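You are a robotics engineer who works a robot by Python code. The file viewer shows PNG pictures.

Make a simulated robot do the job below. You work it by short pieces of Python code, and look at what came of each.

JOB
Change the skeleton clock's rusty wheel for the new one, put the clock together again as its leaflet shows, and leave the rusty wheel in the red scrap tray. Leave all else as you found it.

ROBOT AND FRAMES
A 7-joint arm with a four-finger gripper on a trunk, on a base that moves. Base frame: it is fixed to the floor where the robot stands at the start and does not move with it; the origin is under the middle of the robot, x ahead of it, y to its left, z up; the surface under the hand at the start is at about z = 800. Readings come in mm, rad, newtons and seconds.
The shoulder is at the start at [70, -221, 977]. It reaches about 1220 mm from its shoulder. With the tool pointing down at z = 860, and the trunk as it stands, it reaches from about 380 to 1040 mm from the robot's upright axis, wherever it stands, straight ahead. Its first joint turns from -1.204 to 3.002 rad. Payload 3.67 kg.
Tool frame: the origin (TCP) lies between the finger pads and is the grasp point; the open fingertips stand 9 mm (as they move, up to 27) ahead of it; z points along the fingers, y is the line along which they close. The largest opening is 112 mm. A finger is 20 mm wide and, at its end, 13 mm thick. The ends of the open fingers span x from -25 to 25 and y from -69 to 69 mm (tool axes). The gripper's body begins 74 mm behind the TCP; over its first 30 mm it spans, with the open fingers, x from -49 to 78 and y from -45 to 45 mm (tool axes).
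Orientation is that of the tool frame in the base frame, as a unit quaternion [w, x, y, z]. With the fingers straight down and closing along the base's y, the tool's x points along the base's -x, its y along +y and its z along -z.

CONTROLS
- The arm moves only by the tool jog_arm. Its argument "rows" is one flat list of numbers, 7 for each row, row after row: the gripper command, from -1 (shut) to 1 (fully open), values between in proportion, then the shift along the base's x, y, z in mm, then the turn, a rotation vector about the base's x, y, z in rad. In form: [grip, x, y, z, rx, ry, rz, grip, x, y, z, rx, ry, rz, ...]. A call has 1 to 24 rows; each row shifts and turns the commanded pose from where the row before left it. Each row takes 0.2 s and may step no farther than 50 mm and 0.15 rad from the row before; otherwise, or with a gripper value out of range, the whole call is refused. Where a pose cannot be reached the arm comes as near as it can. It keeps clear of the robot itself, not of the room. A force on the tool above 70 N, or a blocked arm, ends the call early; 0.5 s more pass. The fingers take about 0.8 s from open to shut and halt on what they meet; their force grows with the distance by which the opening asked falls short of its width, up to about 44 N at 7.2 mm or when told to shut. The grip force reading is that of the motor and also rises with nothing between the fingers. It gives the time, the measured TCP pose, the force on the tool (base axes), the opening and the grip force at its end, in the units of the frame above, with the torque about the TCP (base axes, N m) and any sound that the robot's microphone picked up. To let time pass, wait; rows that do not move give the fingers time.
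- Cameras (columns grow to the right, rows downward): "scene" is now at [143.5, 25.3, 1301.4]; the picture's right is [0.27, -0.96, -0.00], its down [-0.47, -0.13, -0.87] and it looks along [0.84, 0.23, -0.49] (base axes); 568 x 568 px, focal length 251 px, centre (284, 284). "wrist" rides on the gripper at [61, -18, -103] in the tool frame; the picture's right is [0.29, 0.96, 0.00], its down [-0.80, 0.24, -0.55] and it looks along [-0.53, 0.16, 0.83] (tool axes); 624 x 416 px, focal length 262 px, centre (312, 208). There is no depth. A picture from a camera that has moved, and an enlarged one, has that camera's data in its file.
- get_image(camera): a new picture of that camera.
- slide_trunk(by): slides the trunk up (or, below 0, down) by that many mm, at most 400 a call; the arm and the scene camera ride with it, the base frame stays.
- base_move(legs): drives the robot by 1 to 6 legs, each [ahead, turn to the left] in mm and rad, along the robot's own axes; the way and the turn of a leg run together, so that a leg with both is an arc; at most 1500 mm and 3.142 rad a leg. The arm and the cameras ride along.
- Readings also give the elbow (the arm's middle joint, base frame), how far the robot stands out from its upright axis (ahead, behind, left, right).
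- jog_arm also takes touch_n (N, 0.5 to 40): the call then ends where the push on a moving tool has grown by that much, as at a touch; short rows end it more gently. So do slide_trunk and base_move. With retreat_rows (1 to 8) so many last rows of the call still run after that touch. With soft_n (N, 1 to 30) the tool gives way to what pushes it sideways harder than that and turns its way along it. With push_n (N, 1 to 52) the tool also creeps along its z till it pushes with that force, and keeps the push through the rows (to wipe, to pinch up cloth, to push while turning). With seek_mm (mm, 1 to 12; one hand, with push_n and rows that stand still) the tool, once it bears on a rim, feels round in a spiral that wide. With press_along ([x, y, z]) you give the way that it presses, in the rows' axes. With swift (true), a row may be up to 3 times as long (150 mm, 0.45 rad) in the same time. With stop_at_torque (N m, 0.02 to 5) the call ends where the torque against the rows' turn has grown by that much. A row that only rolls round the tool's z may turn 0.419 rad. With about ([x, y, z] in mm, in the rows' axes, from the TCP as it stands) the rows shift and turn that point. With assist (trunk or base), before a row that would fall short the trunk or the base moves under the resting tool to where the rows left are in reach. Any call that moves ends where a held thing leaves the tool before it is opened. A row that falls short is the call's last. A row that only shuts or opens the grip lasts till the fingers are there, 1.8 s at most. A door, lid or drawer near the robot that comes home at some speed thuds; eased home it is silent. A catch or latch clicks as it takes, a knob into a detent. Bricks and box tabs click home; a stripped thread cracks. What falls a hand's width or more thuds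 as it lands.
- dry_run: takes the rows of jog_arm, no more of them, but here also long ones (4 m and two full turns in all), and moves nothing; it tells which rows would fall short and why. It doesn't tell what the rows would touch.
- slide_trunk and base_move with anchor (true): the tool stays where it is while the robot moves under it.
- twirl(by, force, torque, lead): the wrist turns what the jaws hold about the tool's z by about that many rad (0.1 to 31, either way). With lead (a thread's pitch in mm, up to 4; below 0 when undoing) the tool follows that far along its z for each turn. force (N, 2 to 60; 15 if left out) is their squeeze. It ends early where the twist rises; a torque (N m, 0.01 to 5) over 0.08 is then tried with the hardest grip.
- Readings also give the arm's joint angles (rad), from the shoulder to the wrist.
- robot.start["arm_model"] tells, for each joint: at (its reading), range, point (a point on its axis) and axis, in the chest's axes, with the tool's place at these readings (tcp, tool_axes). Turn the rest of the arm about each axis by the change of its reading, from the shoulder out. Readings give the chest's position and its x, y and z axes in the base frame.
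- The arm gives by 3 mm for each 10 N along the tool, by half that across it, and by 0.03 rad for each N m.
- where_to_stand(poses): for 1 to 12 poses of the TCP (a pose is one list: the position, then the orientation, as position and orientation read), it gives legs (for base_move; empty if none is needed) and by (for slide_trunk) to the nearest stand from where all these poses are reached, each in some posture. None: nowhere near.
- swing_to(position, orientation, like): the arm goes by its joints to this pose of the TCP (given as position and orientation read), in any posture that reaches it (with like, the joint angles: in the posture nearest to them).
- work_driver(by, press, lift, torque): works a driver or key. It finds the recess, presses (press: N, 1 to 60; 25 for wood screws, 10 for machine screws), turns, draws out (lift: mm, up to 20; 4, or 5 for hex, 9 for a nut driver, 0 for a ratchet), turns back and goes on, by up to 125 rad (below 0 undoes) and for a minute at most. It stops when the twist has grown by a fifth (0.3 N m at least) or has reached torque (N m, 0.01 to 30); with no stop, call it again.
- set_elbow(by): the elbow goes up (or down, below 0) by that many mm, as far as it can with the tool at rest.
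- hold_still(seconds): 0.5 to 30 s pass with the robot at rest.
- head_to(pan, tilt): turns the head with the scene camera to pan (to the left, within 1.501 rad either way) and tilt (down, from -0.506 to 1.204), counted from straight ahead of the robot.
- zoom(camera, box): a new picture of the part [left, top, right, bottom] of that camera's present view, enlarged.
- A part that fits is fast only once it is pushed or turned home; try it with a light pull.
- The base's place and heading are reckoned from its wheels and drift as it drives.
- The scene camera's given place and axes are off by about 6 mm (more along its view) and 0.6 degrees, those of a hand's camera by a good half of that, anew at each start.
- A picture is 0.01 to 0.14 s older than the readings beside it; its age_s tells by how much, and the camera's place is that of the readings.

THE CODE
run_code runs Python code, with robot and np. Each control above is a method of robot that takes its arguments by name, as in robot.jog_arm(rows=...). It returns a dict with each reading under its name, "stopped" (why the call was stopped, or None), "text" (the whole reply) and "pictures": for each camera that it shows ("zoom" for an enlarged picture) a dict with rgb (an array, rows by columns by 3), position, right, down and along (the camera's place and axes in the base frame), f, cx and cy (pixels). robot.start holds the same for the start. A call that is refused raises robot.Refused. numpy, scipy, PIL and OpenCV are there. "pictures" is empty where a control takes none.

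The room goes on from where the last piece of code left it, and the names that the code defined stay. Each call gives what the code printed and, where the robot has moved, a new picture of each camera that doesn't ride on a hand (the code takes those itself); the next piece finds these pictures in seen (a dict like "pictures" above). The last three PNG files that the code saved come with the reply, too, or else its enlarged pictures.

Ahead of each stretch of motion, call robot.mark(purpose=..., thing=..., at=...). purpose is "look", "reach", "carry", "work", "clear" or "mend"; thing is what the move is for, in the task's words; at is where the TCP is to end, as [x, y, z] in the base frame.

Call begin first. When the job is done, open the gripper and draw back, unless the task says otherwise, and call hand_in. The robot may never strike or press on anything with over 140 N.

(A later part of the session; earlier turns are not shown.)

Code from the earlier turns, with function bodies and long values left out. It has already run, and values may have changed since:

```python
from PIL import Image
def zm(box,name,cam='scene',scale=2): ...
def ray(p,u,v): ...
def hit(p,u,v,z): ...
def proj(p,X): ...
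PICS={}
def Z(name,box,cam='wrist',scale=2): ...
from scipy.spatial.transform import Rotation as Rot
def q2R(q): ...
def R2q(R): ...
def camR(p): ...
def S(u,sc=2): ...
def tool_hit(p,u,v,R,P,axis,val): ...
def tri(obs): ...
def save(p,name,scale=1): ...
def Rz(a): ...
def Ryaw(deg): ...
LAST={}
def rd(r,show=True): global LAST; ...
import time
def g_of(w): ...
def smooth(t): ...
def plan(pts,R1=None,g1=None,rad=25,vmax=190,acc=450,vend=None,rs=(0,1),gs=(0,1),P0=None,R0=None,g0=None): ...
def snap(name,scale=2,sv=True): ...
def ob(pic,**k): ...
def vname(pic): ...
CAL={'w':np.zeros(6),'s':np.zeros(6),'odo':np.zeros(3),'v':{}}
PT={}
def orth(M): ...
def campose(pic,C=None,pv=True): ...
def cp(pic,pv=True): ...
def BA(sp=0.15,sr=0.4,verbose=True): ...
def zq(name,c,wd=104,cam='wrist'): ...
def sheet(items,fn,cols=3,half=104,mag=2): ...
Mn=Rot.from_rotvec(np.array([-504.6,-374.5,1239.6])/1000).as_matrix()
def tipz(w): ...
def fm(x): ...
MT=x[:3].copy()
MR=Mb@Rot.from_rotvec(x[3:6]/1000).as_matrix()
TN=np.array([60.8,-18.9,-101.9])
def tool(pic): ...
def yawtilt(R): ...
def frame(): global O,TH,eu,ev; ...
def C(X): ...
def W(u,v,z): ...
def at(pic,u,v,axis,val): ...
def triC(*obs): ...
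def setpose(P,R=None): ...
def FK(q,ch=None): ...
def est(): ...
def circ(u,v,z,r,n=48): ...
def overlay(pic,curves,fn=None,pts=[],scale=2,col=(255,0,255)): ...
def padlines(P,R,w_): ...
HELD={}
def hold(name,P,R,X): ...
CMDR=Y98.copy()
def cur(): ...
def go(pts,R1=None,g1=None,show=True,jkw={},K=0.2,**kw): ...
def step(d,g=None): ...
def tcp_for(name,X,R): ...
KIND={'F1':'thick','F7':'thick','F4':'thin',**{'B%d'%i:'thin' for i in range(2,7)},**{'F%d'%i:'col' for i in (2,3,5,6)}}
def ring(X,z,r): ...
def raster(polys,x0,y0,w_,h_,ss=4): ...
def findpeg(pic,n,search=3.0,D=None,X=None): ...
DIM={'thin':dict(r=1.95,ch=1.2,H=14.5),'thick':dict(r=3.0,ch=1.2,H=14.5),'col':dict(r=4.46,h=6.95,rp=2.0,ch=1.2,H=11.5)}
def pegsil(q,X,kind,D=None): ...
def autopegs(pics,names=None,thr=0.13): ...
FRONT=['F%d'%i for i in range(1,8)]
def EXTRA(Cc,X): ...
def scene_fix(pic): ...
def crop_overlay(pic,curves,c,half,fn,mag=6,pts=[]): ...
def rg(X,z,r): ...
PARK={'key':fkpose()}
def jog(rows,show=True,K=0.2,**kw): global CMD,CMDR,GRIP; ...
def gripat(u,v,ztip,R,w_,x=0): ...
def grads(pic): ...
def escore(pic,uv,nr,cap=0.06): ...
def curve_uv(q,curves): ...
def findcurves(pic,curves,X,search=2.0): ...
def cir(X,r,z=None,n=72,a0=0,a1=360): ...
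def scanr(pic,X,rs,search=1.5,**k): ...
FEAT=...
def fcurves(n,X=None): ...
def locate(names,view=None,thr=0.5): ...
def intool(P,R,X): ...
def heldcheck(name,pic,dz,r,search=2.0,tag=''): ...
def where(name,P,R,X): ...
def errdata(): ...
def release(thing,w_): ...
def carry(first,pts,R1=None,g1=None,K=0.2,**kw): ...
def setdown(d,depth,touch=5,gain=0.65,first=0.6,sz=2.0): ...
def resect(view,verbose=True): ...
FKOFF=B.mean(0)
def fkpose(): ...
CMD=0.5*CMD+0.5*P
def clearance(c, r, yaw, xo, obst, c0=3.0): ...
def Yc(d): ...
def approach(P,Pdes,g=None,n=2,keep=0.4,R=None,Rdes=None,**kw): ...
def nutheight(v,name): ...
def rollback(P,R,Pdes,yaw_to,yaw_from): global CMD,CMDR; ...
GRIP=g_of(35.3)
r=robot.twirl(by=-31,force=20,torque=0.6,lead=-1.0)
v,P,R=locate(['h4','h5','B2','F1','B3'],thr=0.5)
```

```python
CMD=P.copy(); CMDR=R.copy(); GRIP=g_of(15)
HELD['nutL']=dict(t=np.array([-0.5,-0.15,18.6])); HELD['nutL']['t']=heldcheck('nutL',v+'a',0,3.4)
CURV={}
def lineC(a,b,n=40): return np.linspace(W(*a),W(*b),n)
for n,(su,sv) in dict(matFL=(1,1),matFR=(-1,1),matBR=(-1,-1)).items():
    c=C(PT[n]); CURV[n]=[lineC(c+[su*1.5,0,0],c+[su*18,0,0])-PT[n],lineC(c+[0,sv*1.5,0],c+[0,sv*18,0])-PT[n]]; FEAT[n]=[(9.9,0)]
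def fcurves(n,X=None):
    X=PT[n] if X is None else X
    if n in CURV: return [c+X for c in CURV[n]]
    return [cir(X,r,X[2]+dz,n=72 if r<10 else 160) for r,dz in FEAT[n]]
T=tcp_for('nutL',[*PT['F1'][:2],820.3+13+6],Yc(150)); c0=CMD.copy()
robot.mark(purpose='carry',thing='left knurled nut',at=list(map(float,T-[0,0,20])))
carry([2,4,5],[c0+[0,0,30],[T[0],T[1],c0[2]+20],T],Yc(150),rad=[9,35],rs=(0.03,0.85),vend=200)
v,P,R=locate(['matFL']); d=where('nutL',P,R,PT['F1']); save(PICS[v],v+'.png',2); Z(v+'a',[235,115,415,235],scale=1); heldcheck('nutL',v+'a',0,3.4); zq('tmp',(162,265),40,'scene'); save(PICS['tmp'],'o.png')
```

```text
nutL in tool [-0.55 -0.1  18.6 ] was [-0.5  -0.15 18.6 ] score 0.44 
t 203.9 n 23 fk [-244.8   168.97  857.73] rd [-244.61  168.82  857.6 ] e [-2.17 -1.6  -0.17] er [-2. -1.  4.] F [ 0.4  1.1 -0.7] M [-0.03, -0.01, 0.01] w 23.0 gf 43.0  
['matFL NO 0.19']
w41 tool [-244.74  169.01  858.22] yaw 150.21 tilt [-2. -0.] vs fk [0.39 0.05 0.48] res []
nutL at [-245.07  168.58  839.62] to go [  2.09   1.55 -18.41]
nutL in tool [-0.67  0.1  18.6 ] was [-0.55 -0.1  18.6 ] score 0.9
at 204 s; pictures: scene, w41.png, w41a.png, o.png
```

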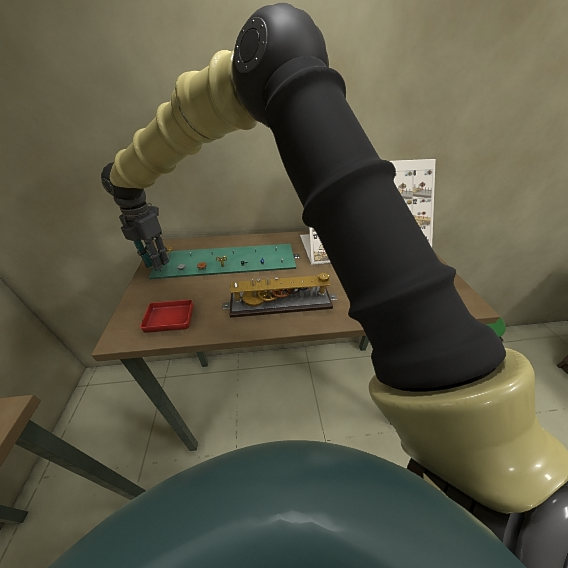

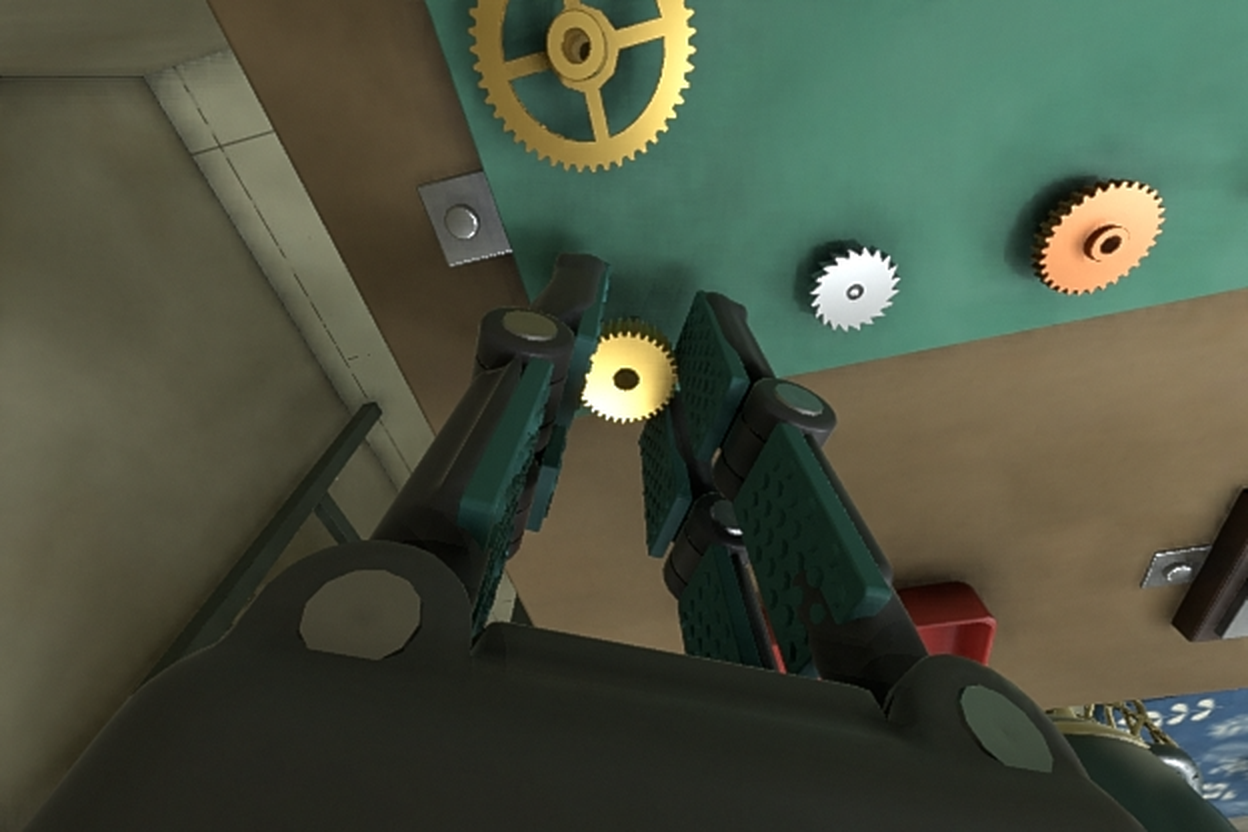

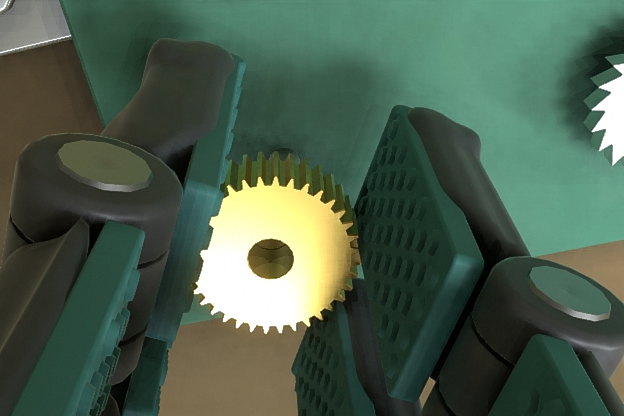

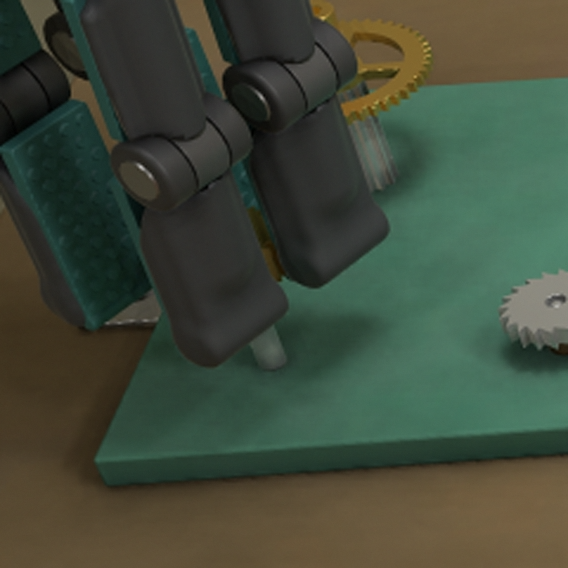

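```python
PT['ratP']=np.r_[PT['F2'][:2],818.3]; FEAT['ratP']=[(2.45,0)]; PT['hourP']=np.r_[PT['F3'][:2],821.7]; FEAT['hourP']=[(4.35,-0.3),(2.3,0)]
v,P,R=locate(['ratP','hourP'],v); d=where('nutL',P,R,PT['F1'])
Z(v+'n',[215,0,365,100]); overlay(v+'n',[cir(PT['newtop'],5),cir(PT['newtop'],2.2),cir(PT['newtop'],22.5,838)])
crop_overlay(v+'a',[cir(PT['F1'],2.93,806.3),cir(P+R@HELD['nutL']['t'],3.4)],PT['F1'],60,'o.png',mag=5); zq(v+'tab',(230,110))
```

```text
['ratP:0.79', 'hourP:0.59']
w41 tool [-245.35  169.84  858.94] yaw 150.29 tilt [-2. -1.] vs fk [-0.21  0.88  1.2 ] res [-1.8  0.9  1.1 -1. ]
nutL at [-245.67  169.42  840.34] to go [  2.69   0.71 -19.13]
at 204 s; pictures: w41n.png, o.png
```

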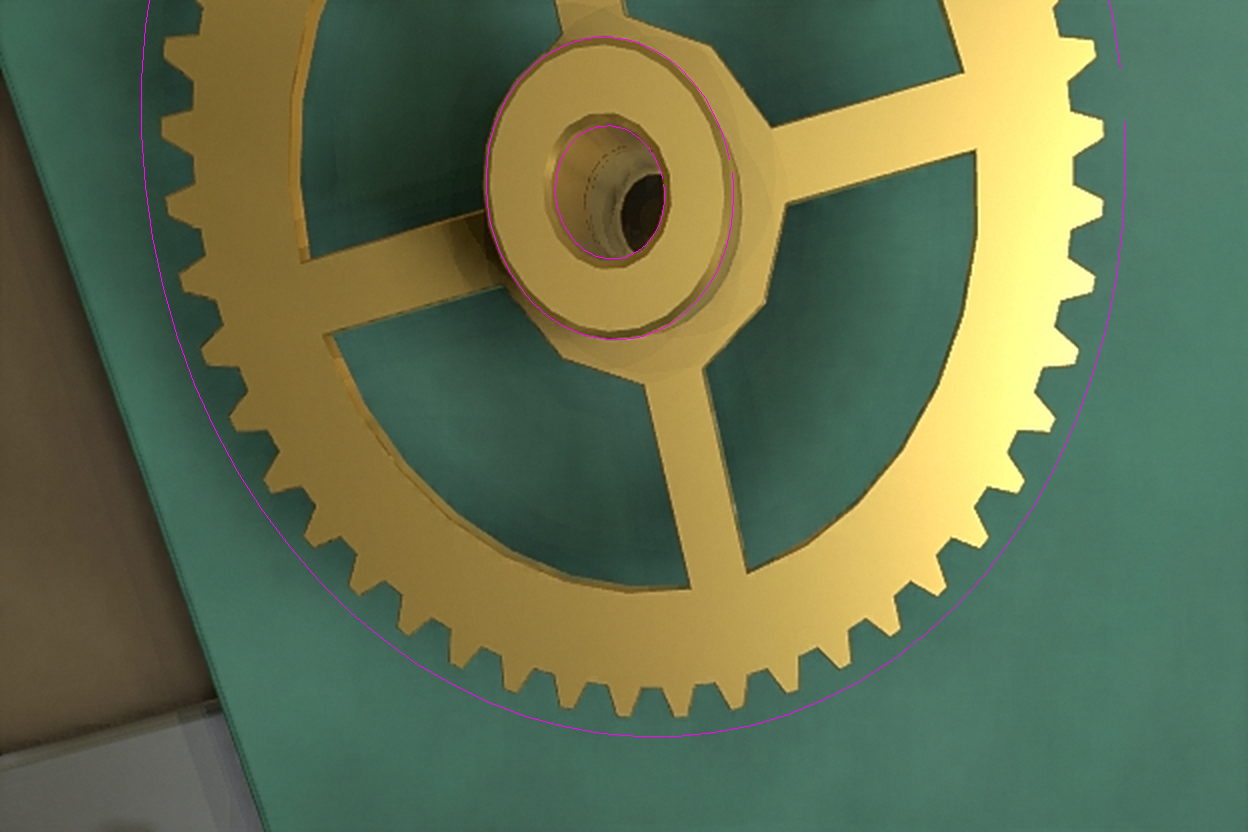

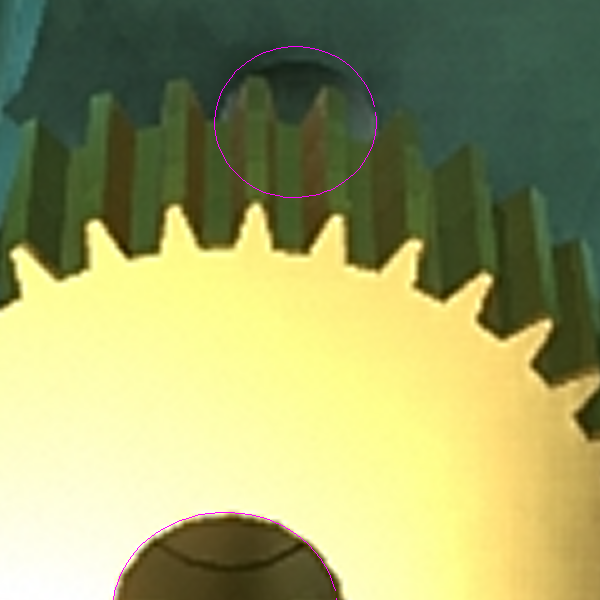

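```python
HELD['nutL']['t']=np.array([-0.65,0.08,18.6])
jog([step((1.7,0.7,-2.2)),step((0,0,-2.2))],K=0)
v,P,R=locate(['ratP','hourP']); d=where('nutL',P,R,PT['F1'])
if np.hypot(d[0],d[1])<1.2:
    setdown(d,21,touch=5,gain=0.6,sz=3.5)
    v,P,R=locate(['ratP','hourP']); d=where('nutL',P,R,PT['F1'])
Z(v+'a',[235,115,415,235],scale=1); zq('tmp',(162,265),40,'scene'); save(PICS['tmp'],'o.png')
```

```text
t 204.7 n 2 fk [-241.99  170.56  853.82] rd [-241.44  170.36  853.5 ] e [-0.63 -0.39  0.35] er [-2. -5.  3.] F [ 0.   0.8 -0.4] M [0.01, 0.0, 0.0] w 23.0 gf 43.5  
['ratP:0.81', 'hourP:0.58']
w42 tool [-242.74  170.86  854.18] yaw 150.29 tilt [-2. -4.] vs fk [-0.05  0.26  0.16] res [-1.   0.9  0.5 -1. ]
nutL at [-242.95  170.32  835.57] to go [ -0.03  -0.19 -14.36]
t 206.8 n 7 fk [-241.82  170.76  838.15] rd [-241.31  170.54  838.1 ] e [-0.45 -0.07  0.  ] er [-1. -4.  4.] F [-1.1  0.2  1.1] M [0.02, 0.03, -0.01] w 23.0 gf 43.7 stopped in row 7 (touch) 
['ratP:0.75', 'hourP:0.55']
w43 tool [-242.69  170.82  838.47] yaw 150.32 tilt [-2. -3.] vs fk [-0.19  0.    0.39] res [-1.3  0.9  0.8 -0.8]
nutL at [-242.9   170.26  819.87] to go [-0.08 -0.13  1.34]
at 207 s; pictures: scene, w43a.png, o.png
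```

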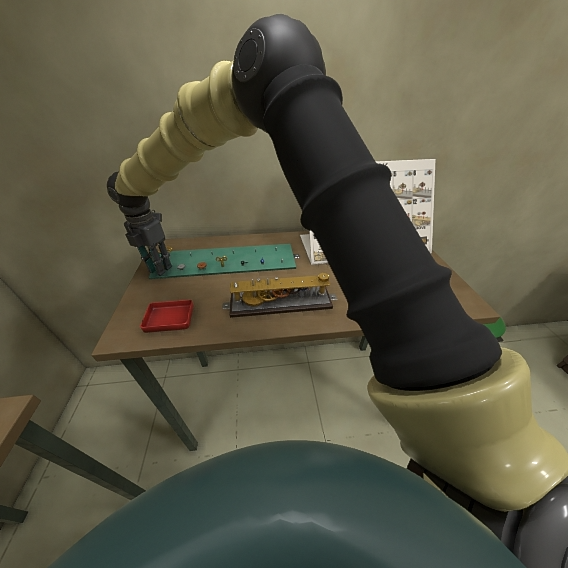

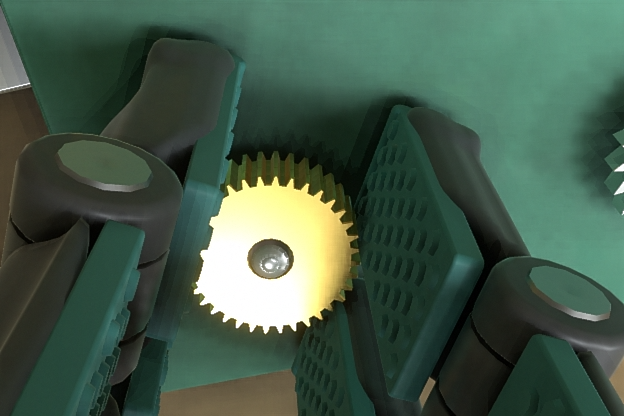

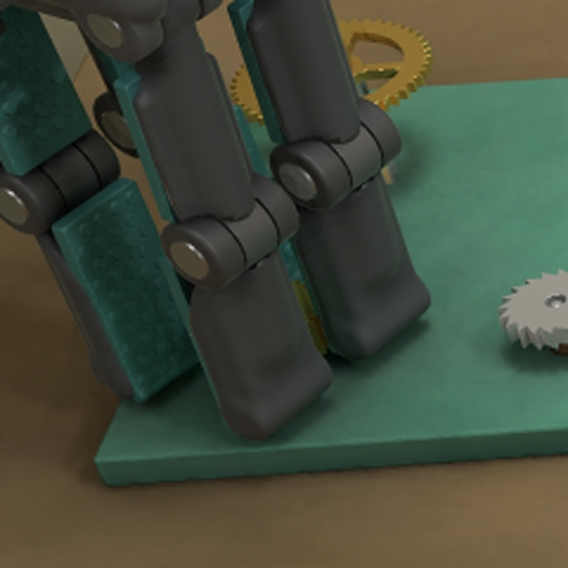

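```python
PARK['nutL']=(P.copy(),R.copy())
release('left knurled nut',33)
T=gripat(226.0,-0.1,869.7,Yc(0),25,0); c0=CMD.copy()
robot.mark(purpose='reach',thing='right knurled nut',at=list(map(float,T)))
rows=plan([[c0[0],c0[1],940],[T[0],T[1],950],T+[0,0,0.5]],Yc(0),g_of(36),rad=[30,20],rs=(0.05,0.92),gs=(0.2,0.7),vend=200); print(len(rows))
jog(rows)
v,P,R=locate(['h5','h6','h7','nutR','F7'],thr=0.5); print('nut top in tool',intool(P,R,PT['nutR']))
Z(v+'a',[205,85,475,265],scale=1); zq(v+'tab',proj(cp(v),W(257,0,802))); print(LAST['joint angles'],LAST.get("joints allow a turn about the tool's z of"))
```

```text
t 207.3 n 1 fk [-241.7   170.9   837.96] rd [-241.17  170.83  837.8 ] e [-0.33  0.07 -0.19] er [-1. -4.  4.] F [-0.2 -0.2  0.5] M [0.0, 0.0, -0.02] w 33.4 gf 0.0  
28
t 213.9 n 28 fk [227.34   0.44 896.78] rd [227.87   0.18 896.1 ] e [ 1.34  0.54 -0.41] er [0. 2. 7.] F [-0.4  0.2 -0.2] M [0.0, -0.01, -0.01] w 35.1 gf 0.0  
['h5:0.53', 'h6 NO 0.16', 'h7 NO 0.12', 'nutR:0.64', 'F7:0.08']
w44 tool [226.9   -0.16 896.06] yaw 0.39 tilt [1. 1.] vs fk [ 0.24 -0.69 -1.28] res [-1.3 -0.4  0.7 -0.7  0.7  0.8]
nut top in tool [-0.01  0.86 18.32]
[2.892, -0.009, -0.218, 2.232, 0.101, -0.672, -0.033] [1.047, -4.189]
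at 214 s; pictures: scene, w44a.png
```

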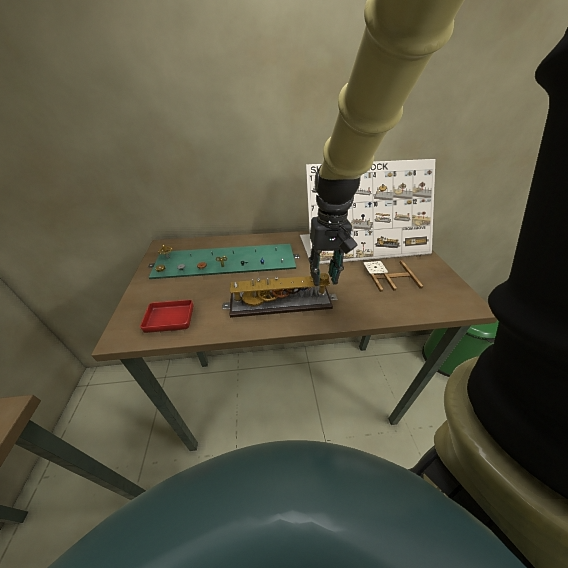

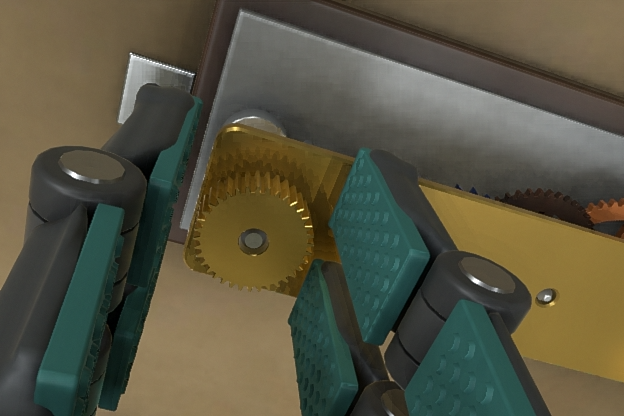

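```python
def tw(**k):
    r=robot.twirl(**k); rd(r,False); print({k:v for k,v in r.items() if k not in('pictures','text','chest axes','chest position','stands out','head pan, tilt','trunk travel left (down, up)','robot x, y, heading')}); return r
robot.mark(purpose='work',thing='right knurled nut',at=list(map(float,CMD+[0,0,5])))
r=tw(by=-31,force=20,torque=0.6,lead=-1.0)
v,P,R=locate(['h5','h6','h7','F7'],thr=0.5); zt=nutheight(v,'nutR'); Z(v+'a',[235,115,415,235],scale=1)
```

```text
{'stopped': None, 'time_s': 285.3, 'position': [686.5, -55.5, 899.3], 'orientation': [0.001, 0.907, 0.422, -0.002], 'wrist_force': [0.0, -0.3, 0.5], 'mean force': [0.06, 0.33, 0.33], 'moment': [0.01, 0.0, -0.02], 'grip_width': 35.1, 'grip_force': 0.0, 'joint angles': [2.833, 0.846, 0.351, 2.231, -1.019, -1.141, -2.822], 'elbow': [495.1, -452.4, 1302.8], 'fingers rolled': -19.548, 'strokes': 7}
['h5:0.77', 'h6:0.84', 'h7 NO 0.17']
w45 tool [226.29   0.96 899.77] yaw -138.6 tilt [-2.  4.] vs fk [-0.4  -0.28 -0.61] res [ 0.4  0.1 -0.4 -0.2]
nut top [(0.57, 880.8), (0.57, 880.9), (0.57, 881.0)]
at 285 s; pictures: scene, w45a.png
```

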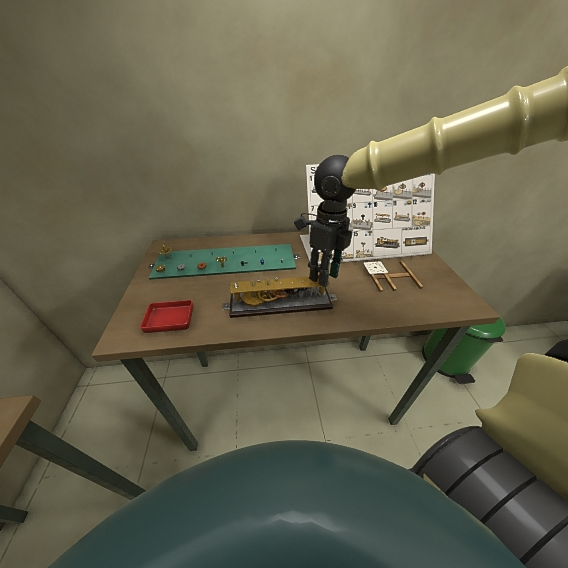

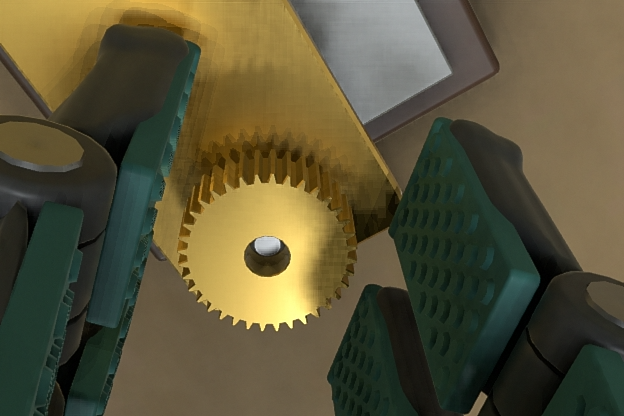

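```python
r=tw(by=-20,force=20,torque=0.6,lead=-1.0)
v,P,R=locate(['h5','h6','h7','F7'],thr=0.5); zt=nutheight(v,'nutR'); Z(v+'a',[235,115,415,235],scale=1)
```

```text
{'stopped': 'it has come off its thread and is still held', 'time_s': 312.8, 'position': [686.6, -54.6, 907.6], 'orientation': [0.002, 0.939, 0.345, 0.0], 'wrist_force': [-0.1, -0.1, 0.2], 'moment': [-0.03, 0.0, 0.03], 'grip_width': 23.3, 'grip_force': 43.9, 'joint angles': [2.789, 0.923, 0.45, 2.225, -1.066, -1.236, -2.606], 'elbow': [508.2, -476.2, 1271.1], 'fingers rolled': -6.109, 'strokes': 3}
['h5:0.78', 'h6:0.81', 'h7 NO 0.43']
w46 tool [226.17   1.02 907.66] yaw -148.27 tilt [-6.  0.] vs fk [-0.21 -0.87 -1.07] res [ 0.3  0.1 -0.4 -0.1]
nut top [(0.17, 886.5), (0.17, 886.7), (0.17, 886.9)]
at 313 s; pictures: scene, w46a.png
```

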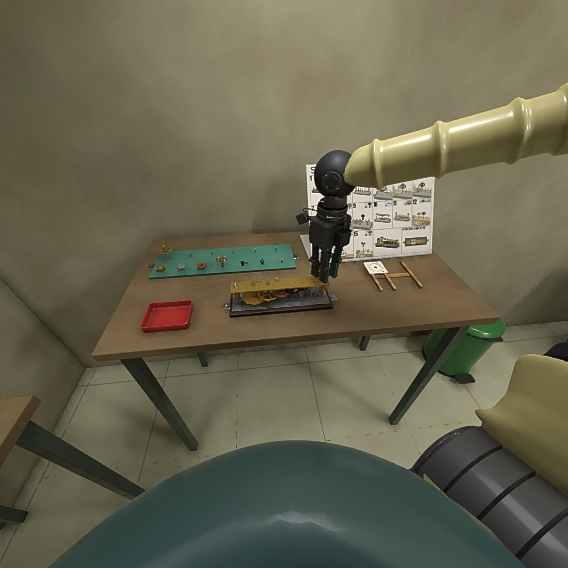

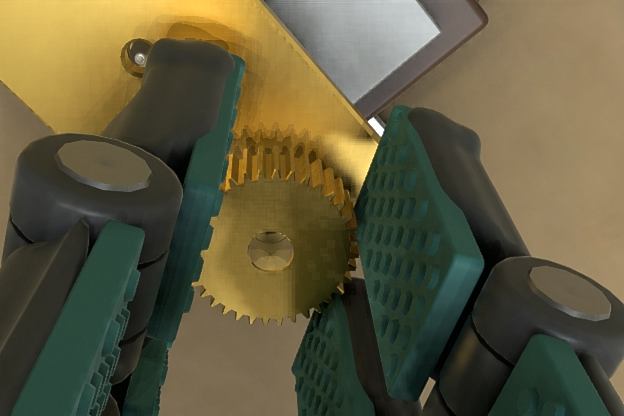

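```python
CMD=P.copy(); CMDR=R.copy(); GRIP=g_of(15)
for z in (18.6,19.6,20.6,21.6):
    HELD['nutR']=dict(t=np.array([-0.6,0,z])); heldcheck('nutR',v+'a',0,3.4)
HELD['nutR']=dict(t=np.array([-0.6,0.0,20.8]))
T=tcp_for('nutR',[*PT['F7'][:2],820.3+13.2+5],Yc(90)); c0=CMD.copy()
robot.mark(purpose='carry',thing='right knurled nut',at=list(map(float,T-[0,0,19])))
carry([2,4,5],[c0+[0,0,28],[T[0],T[1],c0[2]+15],T],Yc(90),rad=[9,35],rs=(0.03,0.88),vend=200)
PT['blueP']=np.r_[PT['F6'][:2],820.0]; FEAT['blueP']=[(5.9,0)]
v,P,R=locate(['matFR','B6','B5','B4']); Z(v+'a',[235,115,415,235],scale=1); HELD['nutR']['t']=heldcheck('nutR',v+'a',0,3.4); d=where('nutR',P,R,PT['F7']); zq('tmp',(283,257),40,'scene'); save(PICS['tmp'],'o.png')
```

```text
nutR in tool [ 0.7  -0.16 18.6 ] was [-0.6  0.  18.6] score 0.55 
nutR in tool [ 0.2   0.02 19.6 ] was [-0.6  0.  19.6] score 0.55 
nutR in tool [-0.35  0.16 20.6 ] was [-0.6  0.  20.6] score 0.54 
nutR in tool [-0.87  0.32 21.6 ] was [-0.6  0.  21.6] score 0.53 
t 318.4 n 25 fk [135.57 170.11 859.  ] rd [135.11 169.07 858.7 ] e [-0.94 -0.38 -0.3 ] er [ 8. -0.  3.] F [-0.6  0.6 -0.4] M [-0.02, -0.01, 0.0] w 23.3 gf 44.0  
['matFR:0.66', 'B6:0.02', 'B5 NO 0.28', 'B4 NO None']
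w47 tool [135.31 170.2  858.1 ] yaw 90.1 tilt [8. 0.] vs fk [-0.57 -0.78 -1.09] res [-0.3  0.9  0.2 -1.2]
nutR in tool [-0.63  0.13 20.8 ] was [-0.6  0.  20.8] score 0.55 
nutR at [134.51 170.09 837.31] to go [  1.41   0.39 -16.1 ]
at 318 s; pictures: scene, w47a.png, o.png
```

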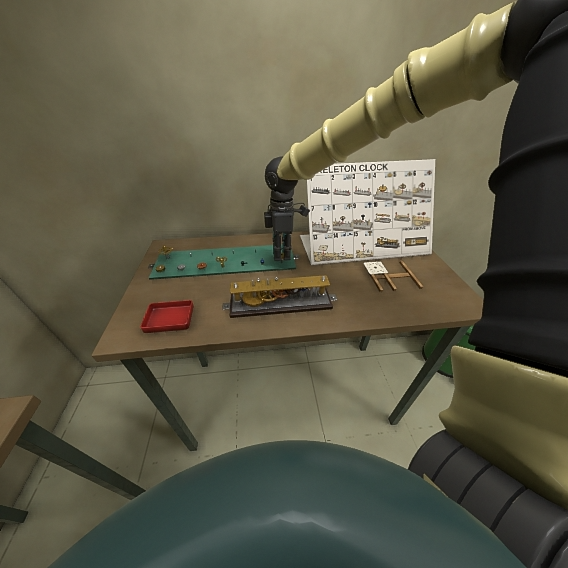

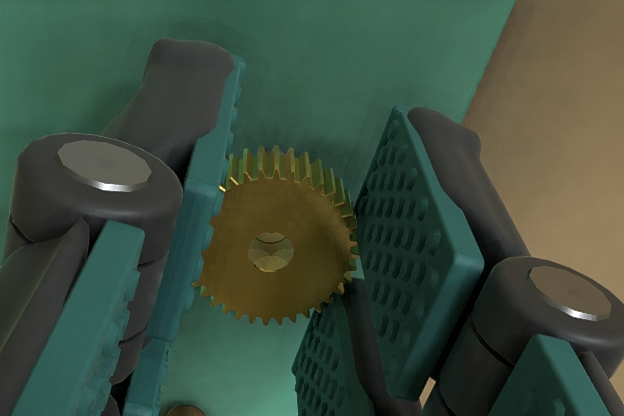

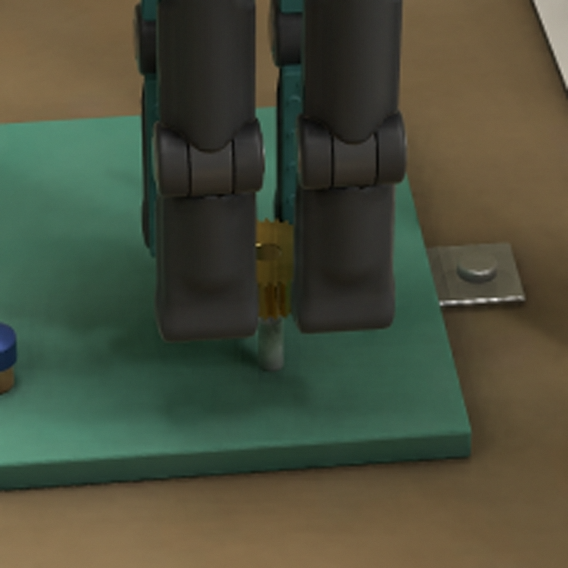

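```python
setdown((1.1,0.4),21.5,touch=5,gain=0.7,sz=3.5,first=1)
v,P,R=locate(['matFR','B6']); d=where('nutR',P,R,PT['F7']); Z(v+'a',[235,115,415,235],scale=1)
zq('s48a',(259,284),48,'scene'); zq('s48b',(305,282),52,'scene')
im=Image.new('RGB',(1136,568)); im.paste(Image.fromarray(PICS['s48a']['rgb'].astype(np.uint8)),(0,0)); im.paste(Image.fromarray(PICS['s48b']['rgb'].astype(np.uint8)),(568,0)); im.save('o.png')
```

```text
t 320.7 n 7 fk [135.71 171.12 840.52] rd [135.32 170.46 839.6 ] e [-1.39  0.43  0.  ] er [ 6. -2.  2.] F [-0.7  0.6  1.4] M [0.0, 0.03, -0.02] w 23.3 gf 44.0 stopped in row 7 (touch) 
['matFR:0.66', 'B6:0.02']
w48 tool [136.01 170.9  839.91] yaw 90.08 tilt [ 9. -1.] vs fk [ 0.07 -0.73 -1.43] res [-0.3  0.7  0.2 -0.9]
nutR at [135.2  170.82 819.12] to go [ 0.72 -0.34  2.09]
at 321 s; pictures: scene, w48a.png, o.png
```

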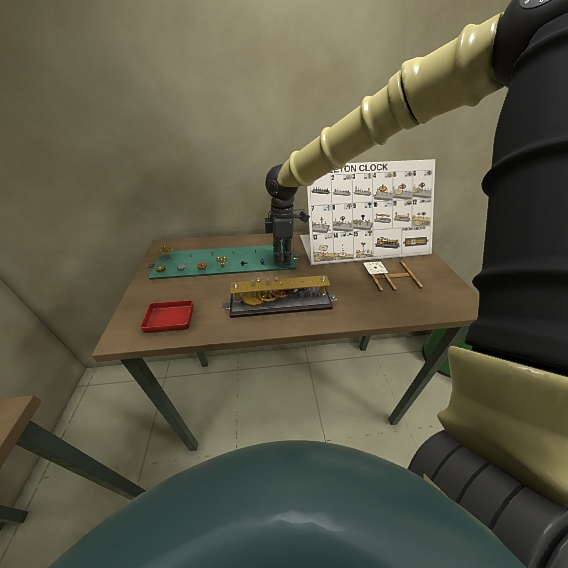

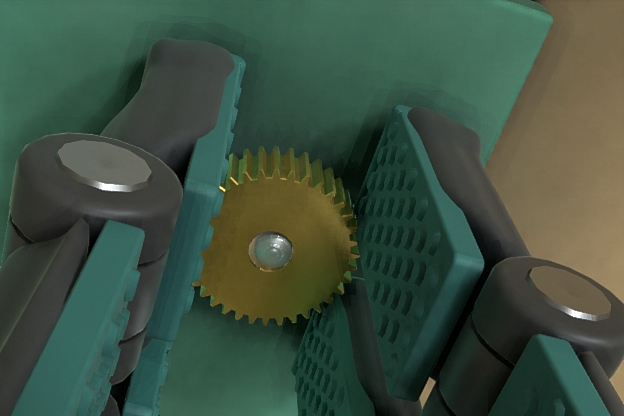

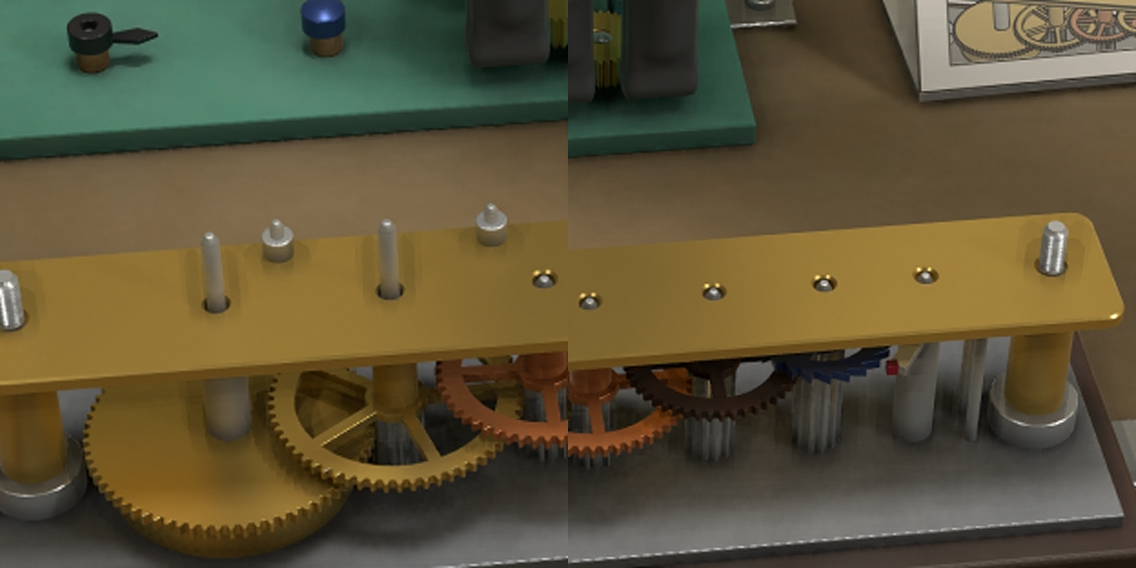

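```python
PARK['nutR']=(P.copy(),R.copy())
import copy; OLD=(copy.deepcopy(CAL),copy.deepcopy(PT),FKOFF.copy())
def EXTRA(Cc,X):
    t=TN+Mn@Cc['w'][:3]; M=Mn@Rot.from_rotvec(Cc['w'][3:]/1000).as_matrix()
    out=list((t-MT)/0.4)+list(Rot.from_matrix(MR.T@M).as_rotvec()*1000/2)
    zs=np.array([X[n][2]-DIM[KIND[n]]['H'] for n in KIND]); out+=list((zs-zs.mean())/0.1)
    for i in range(1,6): out+=list((X[FRONT[i]][:2]-X['F1'][:2]-(X['F7'][:2]-X['F1'][:2])*i/6)/0.08)
    for n in X:
        if n in ('ratP','hourP','pipe','blue','ring'): out+=list((X[n]-OLD[1][n])/1.5)
    E=[]
    for v in Cc['v']:
        if v[0]=='w' and v!='w0' and v in PICS and 'read' in PICS[v]:
            if 'fk' not in PICS[v]: PICS[v]['fk']=FK(PICS[v]['read']['joint angles'],PICS[v]['read'])[:2]
            Pf,Rf=PICS[v]['fk']; R,P=campose(v,Cc); Rt=R@MR.T; Pt=P-Rt@MT; E.append(np.r_[Pt-Pf,Rot.from_matrix(Rf.T@Rt).as_rotvec()*1000,Pt-PICS[v]['read']['position']])
    E=np.array(E); m=E.mean(0); out+=list(((E-m)/np.array([.5,.5,.7,1.5,1.5,1.5,.7,.7,.7])).ravel())+list(m/np.array([1,1,1,2,2,2,.3,.3,.3])); EXTRA.E=E
    return out
t0=time.time(); sd=BA(0.7,2.5,False); print(time.time()-t0); Oo,THo=O.copy(),TH; frame(); print(O,TH,Oo,THo); print(EXTRA.E.mean(0),EXTRA.E.std(0))
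for n in PT: print(n,C(PT[n]),end=' | ')
print(); print('mount',TN+Mn@CAL['w'][:3],MT,Rot.from_matrix(MR.T@Mn@Rot.from_rotvec(CAL['w'][3:]/1000).as_matrix()).as_rotvec()*1000)
for v_ in ('w24','w29'): print(v_,C(tool(v_)[0]),'plate below tcp',tool(v_)[0][2]-PT['h4'][2])
print(intool(*tool('w35'),PT['nutL']))
```

```text
cost 190.8 n 833
w [ 0.3  -2.7  -1.01  6.74 -5.9  -2.51] sd [0.14 0.19 0.22 0.69 0.59 0.63]
s [  6.17   5.93 -14.31   5.65  -3.47  -0.76] odo [-0.25  0.72  5.18]
 resid w2a {'blacktip': array([-0.23, -0.36]), 'bluetop': array([0.42, 0.47])}
 resid w5a {'nutL': array([-0.38,  0.25])}
22.14997959136963
[652.64 168.84   0.  ] 8.60916553442691 [652.6  168.78   0.  ] 8.610285637174265
[ 0.76 -0.08  0.07 -1.4   0.31  0.44  0.06  0.14  0.13] [0.42 0.36 0.63 0.6  0.49 0.69 0.62 0.57 0.55]
nutL [ -0.    -0.05 877.91] | dialR [105.06  15.54 873.06] | dialL [ 58.02  15.63 873.08] | h4 [114.99   0.04 865.08] | bluetip [ 81.46  25.97 881.87] | blacktip [ 99.29   0.06 875.31] | F6 [ 72.89 170.3  817.31] | F7 [135.98 170.32 821.24] | h5 [144.49   0.06 865.08] | h6 [171.05   0.04 865.08] | h7 [195.53  -0.01 865.07] | nutR [226.01  -0.08 877.92] | matFR [177.68 140.31 805.61] | F1 [-242.52  170.09  821.16] | F2 [-179.46  170.13  817.32] | F3 [-116.37  170.17  817.33] | F4 [-53.26 170.18 821.28] | B2 [-162.36  240.2   821.34] | B3 [-92.17 240.17 821.27] | newtop [-237.4   240.2   852.53] | matFL [-271.92  140.37  805.6 ] | B4 [-22.24 240.36 821.28] | B5 [ 52.96 240.3  821.29] | B6 [122.91 240.43 821.33] | F5 [  9.79 170.26 817.34] | matBR [177.45 279.66 805.6 ] | r1 [402.74   5.61 807.74] | r2 [442.67   5.38 807.75] | r3 [522.56   5.29 807.76] | r1b [402.58 134.81 807.76] | r2b [442.8  134.66 807.76] | r3b [522.71 134.51 807.76] | bluetop [ 81.47   0.09 887.99] | keytop [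 43.94   0.1  900.45] | ring [ 81.47  -0.01 872.82] | blue [ 81.47  -0.08 886.2 ] | hw [ 81.6   0.  869.1] | pipe [ 81.34   0.09 872.95] | cpin [ 81.67  -0.02 884.6 ] | kpin [ 44.15  -0.15 884.8 ] | rat [ 44.1   -0.05 869.3 ] | h3 [ 81.62   0.   864.8 ] | h2 [ 44.1   -0.05 864.8 ] | ratP [-179.42  170.    818.38] | hourP [-116.71  169.77  821.73] | blueP [ 72.82 170.4  820.  ] | 
mount [  63.58  -19.42 -101.25] [  63.92  -18.97 -101.49] [-0.23  1.12  1.03]
w24 [ 96.72   5.52 893.87] plate below tcp 28.79370943209574
w29 [ 52.67  14.36 893.84] plate below tcp 28.762721641022154
[-0.5  -0.17 18.52]
at 321 s; pictures: none, as the robot has not moved
```

```python
E_=EXTRA.E.mean(0); FKOFF=E_[:3]; FKROT=E_[3:6]; RDOFF=E_[6:]; Y98=Yc(90); Y8=Yc(0)
PT['h3']=W(81.5,0.03,865.08); PT['h2']=W(44.0,0,865.08); PT['cpin']=W(81.5,0.03,884.7); PT['kpin']=W(44.0,0,884.7)
release('right knurled nut',33)
T=gripat(113,0,858.5,Y98,39,0); c0=CMD.copy()
robot.mark(purpose='reach',thing='top plate',at=list(map(float,T)))
go([[c0[0],c0[1],930],[T[0],T[1],935],T],Y98,g_of(50),rad=[30,20],gs=(0.2,0.7),vend=200)
v,P,R=locate(['h4','h5','h6','h7','B6','matFR'],thr=0.5); print('h4 in tool',intool(P,R,PT['h4']))
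save(PICS[v],v+'.png',2)
```

```text
t 321.3 n 1 fk [136.35 170.23 841.17] rd [136.16 169.58 841.8 ] e [-0.8  -0.41  0.65] er [2. 1. 1.] F [-0.3 -0.   0.1] M [-0.01, 0.02, -0.02] w 32.9 gf 0.2  
t 324.9 n 16 fk [110.88  -0.78 886.39] rd [111.13  -1.7  885.6 ] e [-2.12 -0.78  1.06] er [ 6. -3.  4.] F [ 0.1 -0.2  0.2] M [0.0, 0.03, -0.02] w 50.4 gf 0.0  
['h4:0.51', 'h5:0.56', 'h6:0.69']
w49 tool [111.65  -1.02 886.31] yaw 90.16 tilt [ 5. -1.] vs fk [ 0.89 -1.09 -0.74] res [ 0.4 -0.5 -0.3  0.1  0.   0.1]
h4 in tool [ 3.45 -1.01 21.22]
at 325 s; pictures: scene, w49.png
```

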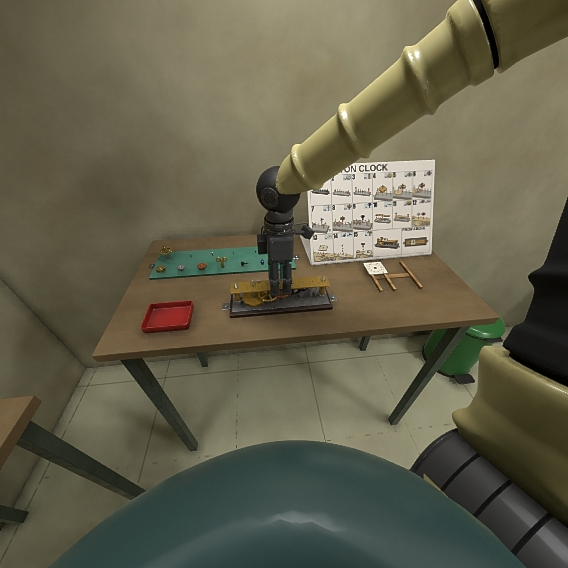

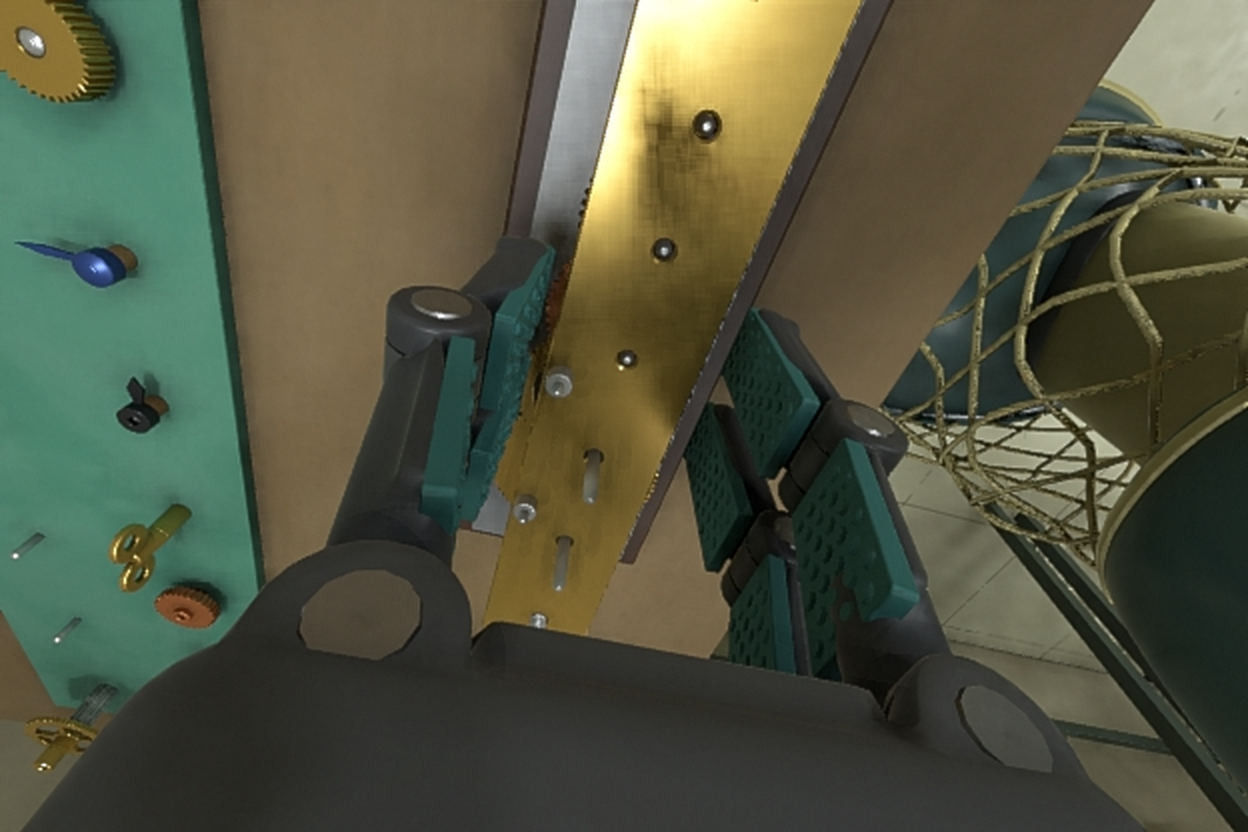

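```python
d=T-0.4*(P-CMD)-CMD; rv=Rot.from_matrix(Y98@R.T).as_rotvec()*0.6
jog([[g_of(44),*d,*rv],step((0,0,0),g_of(31))],K=0)
v,P,R=locate(['h4','h5','h6','B3','B2'],thr=0.45); hold('plate',P,R,W(113,0,865.08)); PLATEV=v
Z(v+'a',[200,20,480,320]); zq('s50a',(259,284),48,'scene'); zq('s50b',(305,282),52,'scene')
```

```text
t 325.6 n 2 fk [111.76   0.97 884.88] rd [112.03   0.9  884.4 ] e [-1.61  0.63 -0.15] er [-1. -1.  3.] F [-0.1 -1.   1.8] M [0.03, -0.01, 0.03] w 39.6 gf 37.2  
['h4:0.48', 'h5:0.48', 'h6:0.72', 'B3 NO None', 'B2:0.06']
w50 tool [112.04  -0.06 885.27] yaw 90.12 tilt [-2. -1.] vs fk [ 0.43 -1.03  0.06] res [ 0.6 -1.2  0.2  0.3 -0.1  0.5 -0.2  0.4]
held plate [ 0.93 -0.04 20.19]
at 326 s; pictures: scene, w50a.png
```

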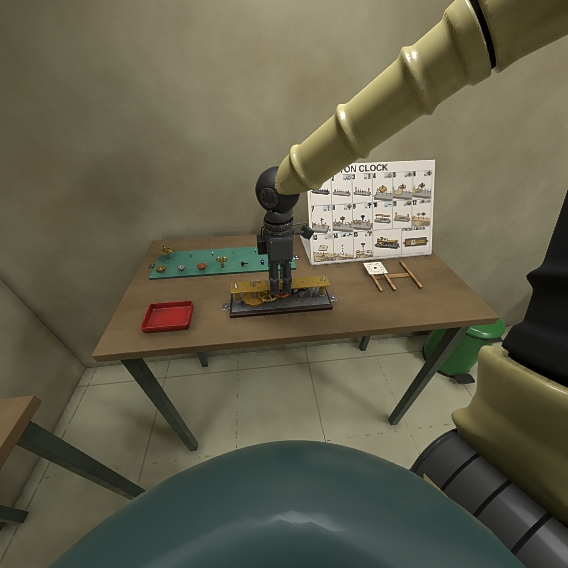

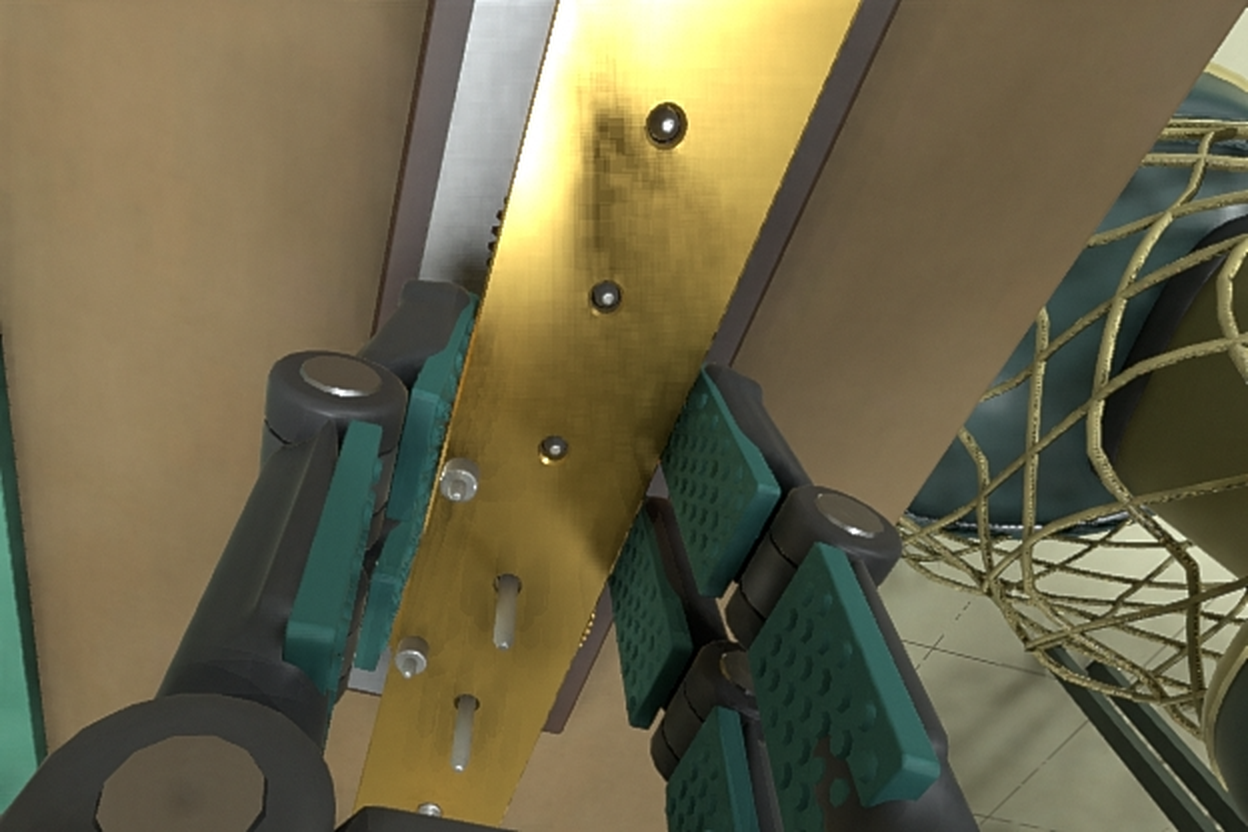

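```python
robot.mark(purpose='carry',thing='top plate',at=list(map(float,W(482,24.5,834))))
dd=C(P)-C(CMD)
jog([step((dd[0]*0.6,dd[1]*0.6,1.5))]+[step((0,0,z)) for z in (3,4,5,5,5,5,4)],K=0,touch_n=14)
v,P,R=locate(['B3','B2']); Z(v+'a',[200,20,480,320]); zq('s51a',(255,286),64,'scene'); zq('s51b',(305,284),64,'scene'); save(PICS['s51a'],'s51a.png',2); save(PICS['s51b'],'s51b.png',2)
```

```text
t 327.5 n 8 fk [111.8   -1.24 916.56] rd [111.47  -2.16 915.7 ] e [-0.77 -1.34 -0.96] er [ 0. -2.  3.] F [ 0.5  0.4 -3.1] M [0.02, 0.03, 0.0] w 39.6 gf 36.9  
['B3:0.05', 'B2:0.06']
w51 tool [112.42  -1.52 916.2 ] yaw 90.07 tilt [-2. -1.] vs fk [ 0.17 -1.12 -1.08] res [-0.8  0.4  0.8 -0.4]
at 328 s; pictures: scene, w51a.png, s51a.png, s51b.png
```

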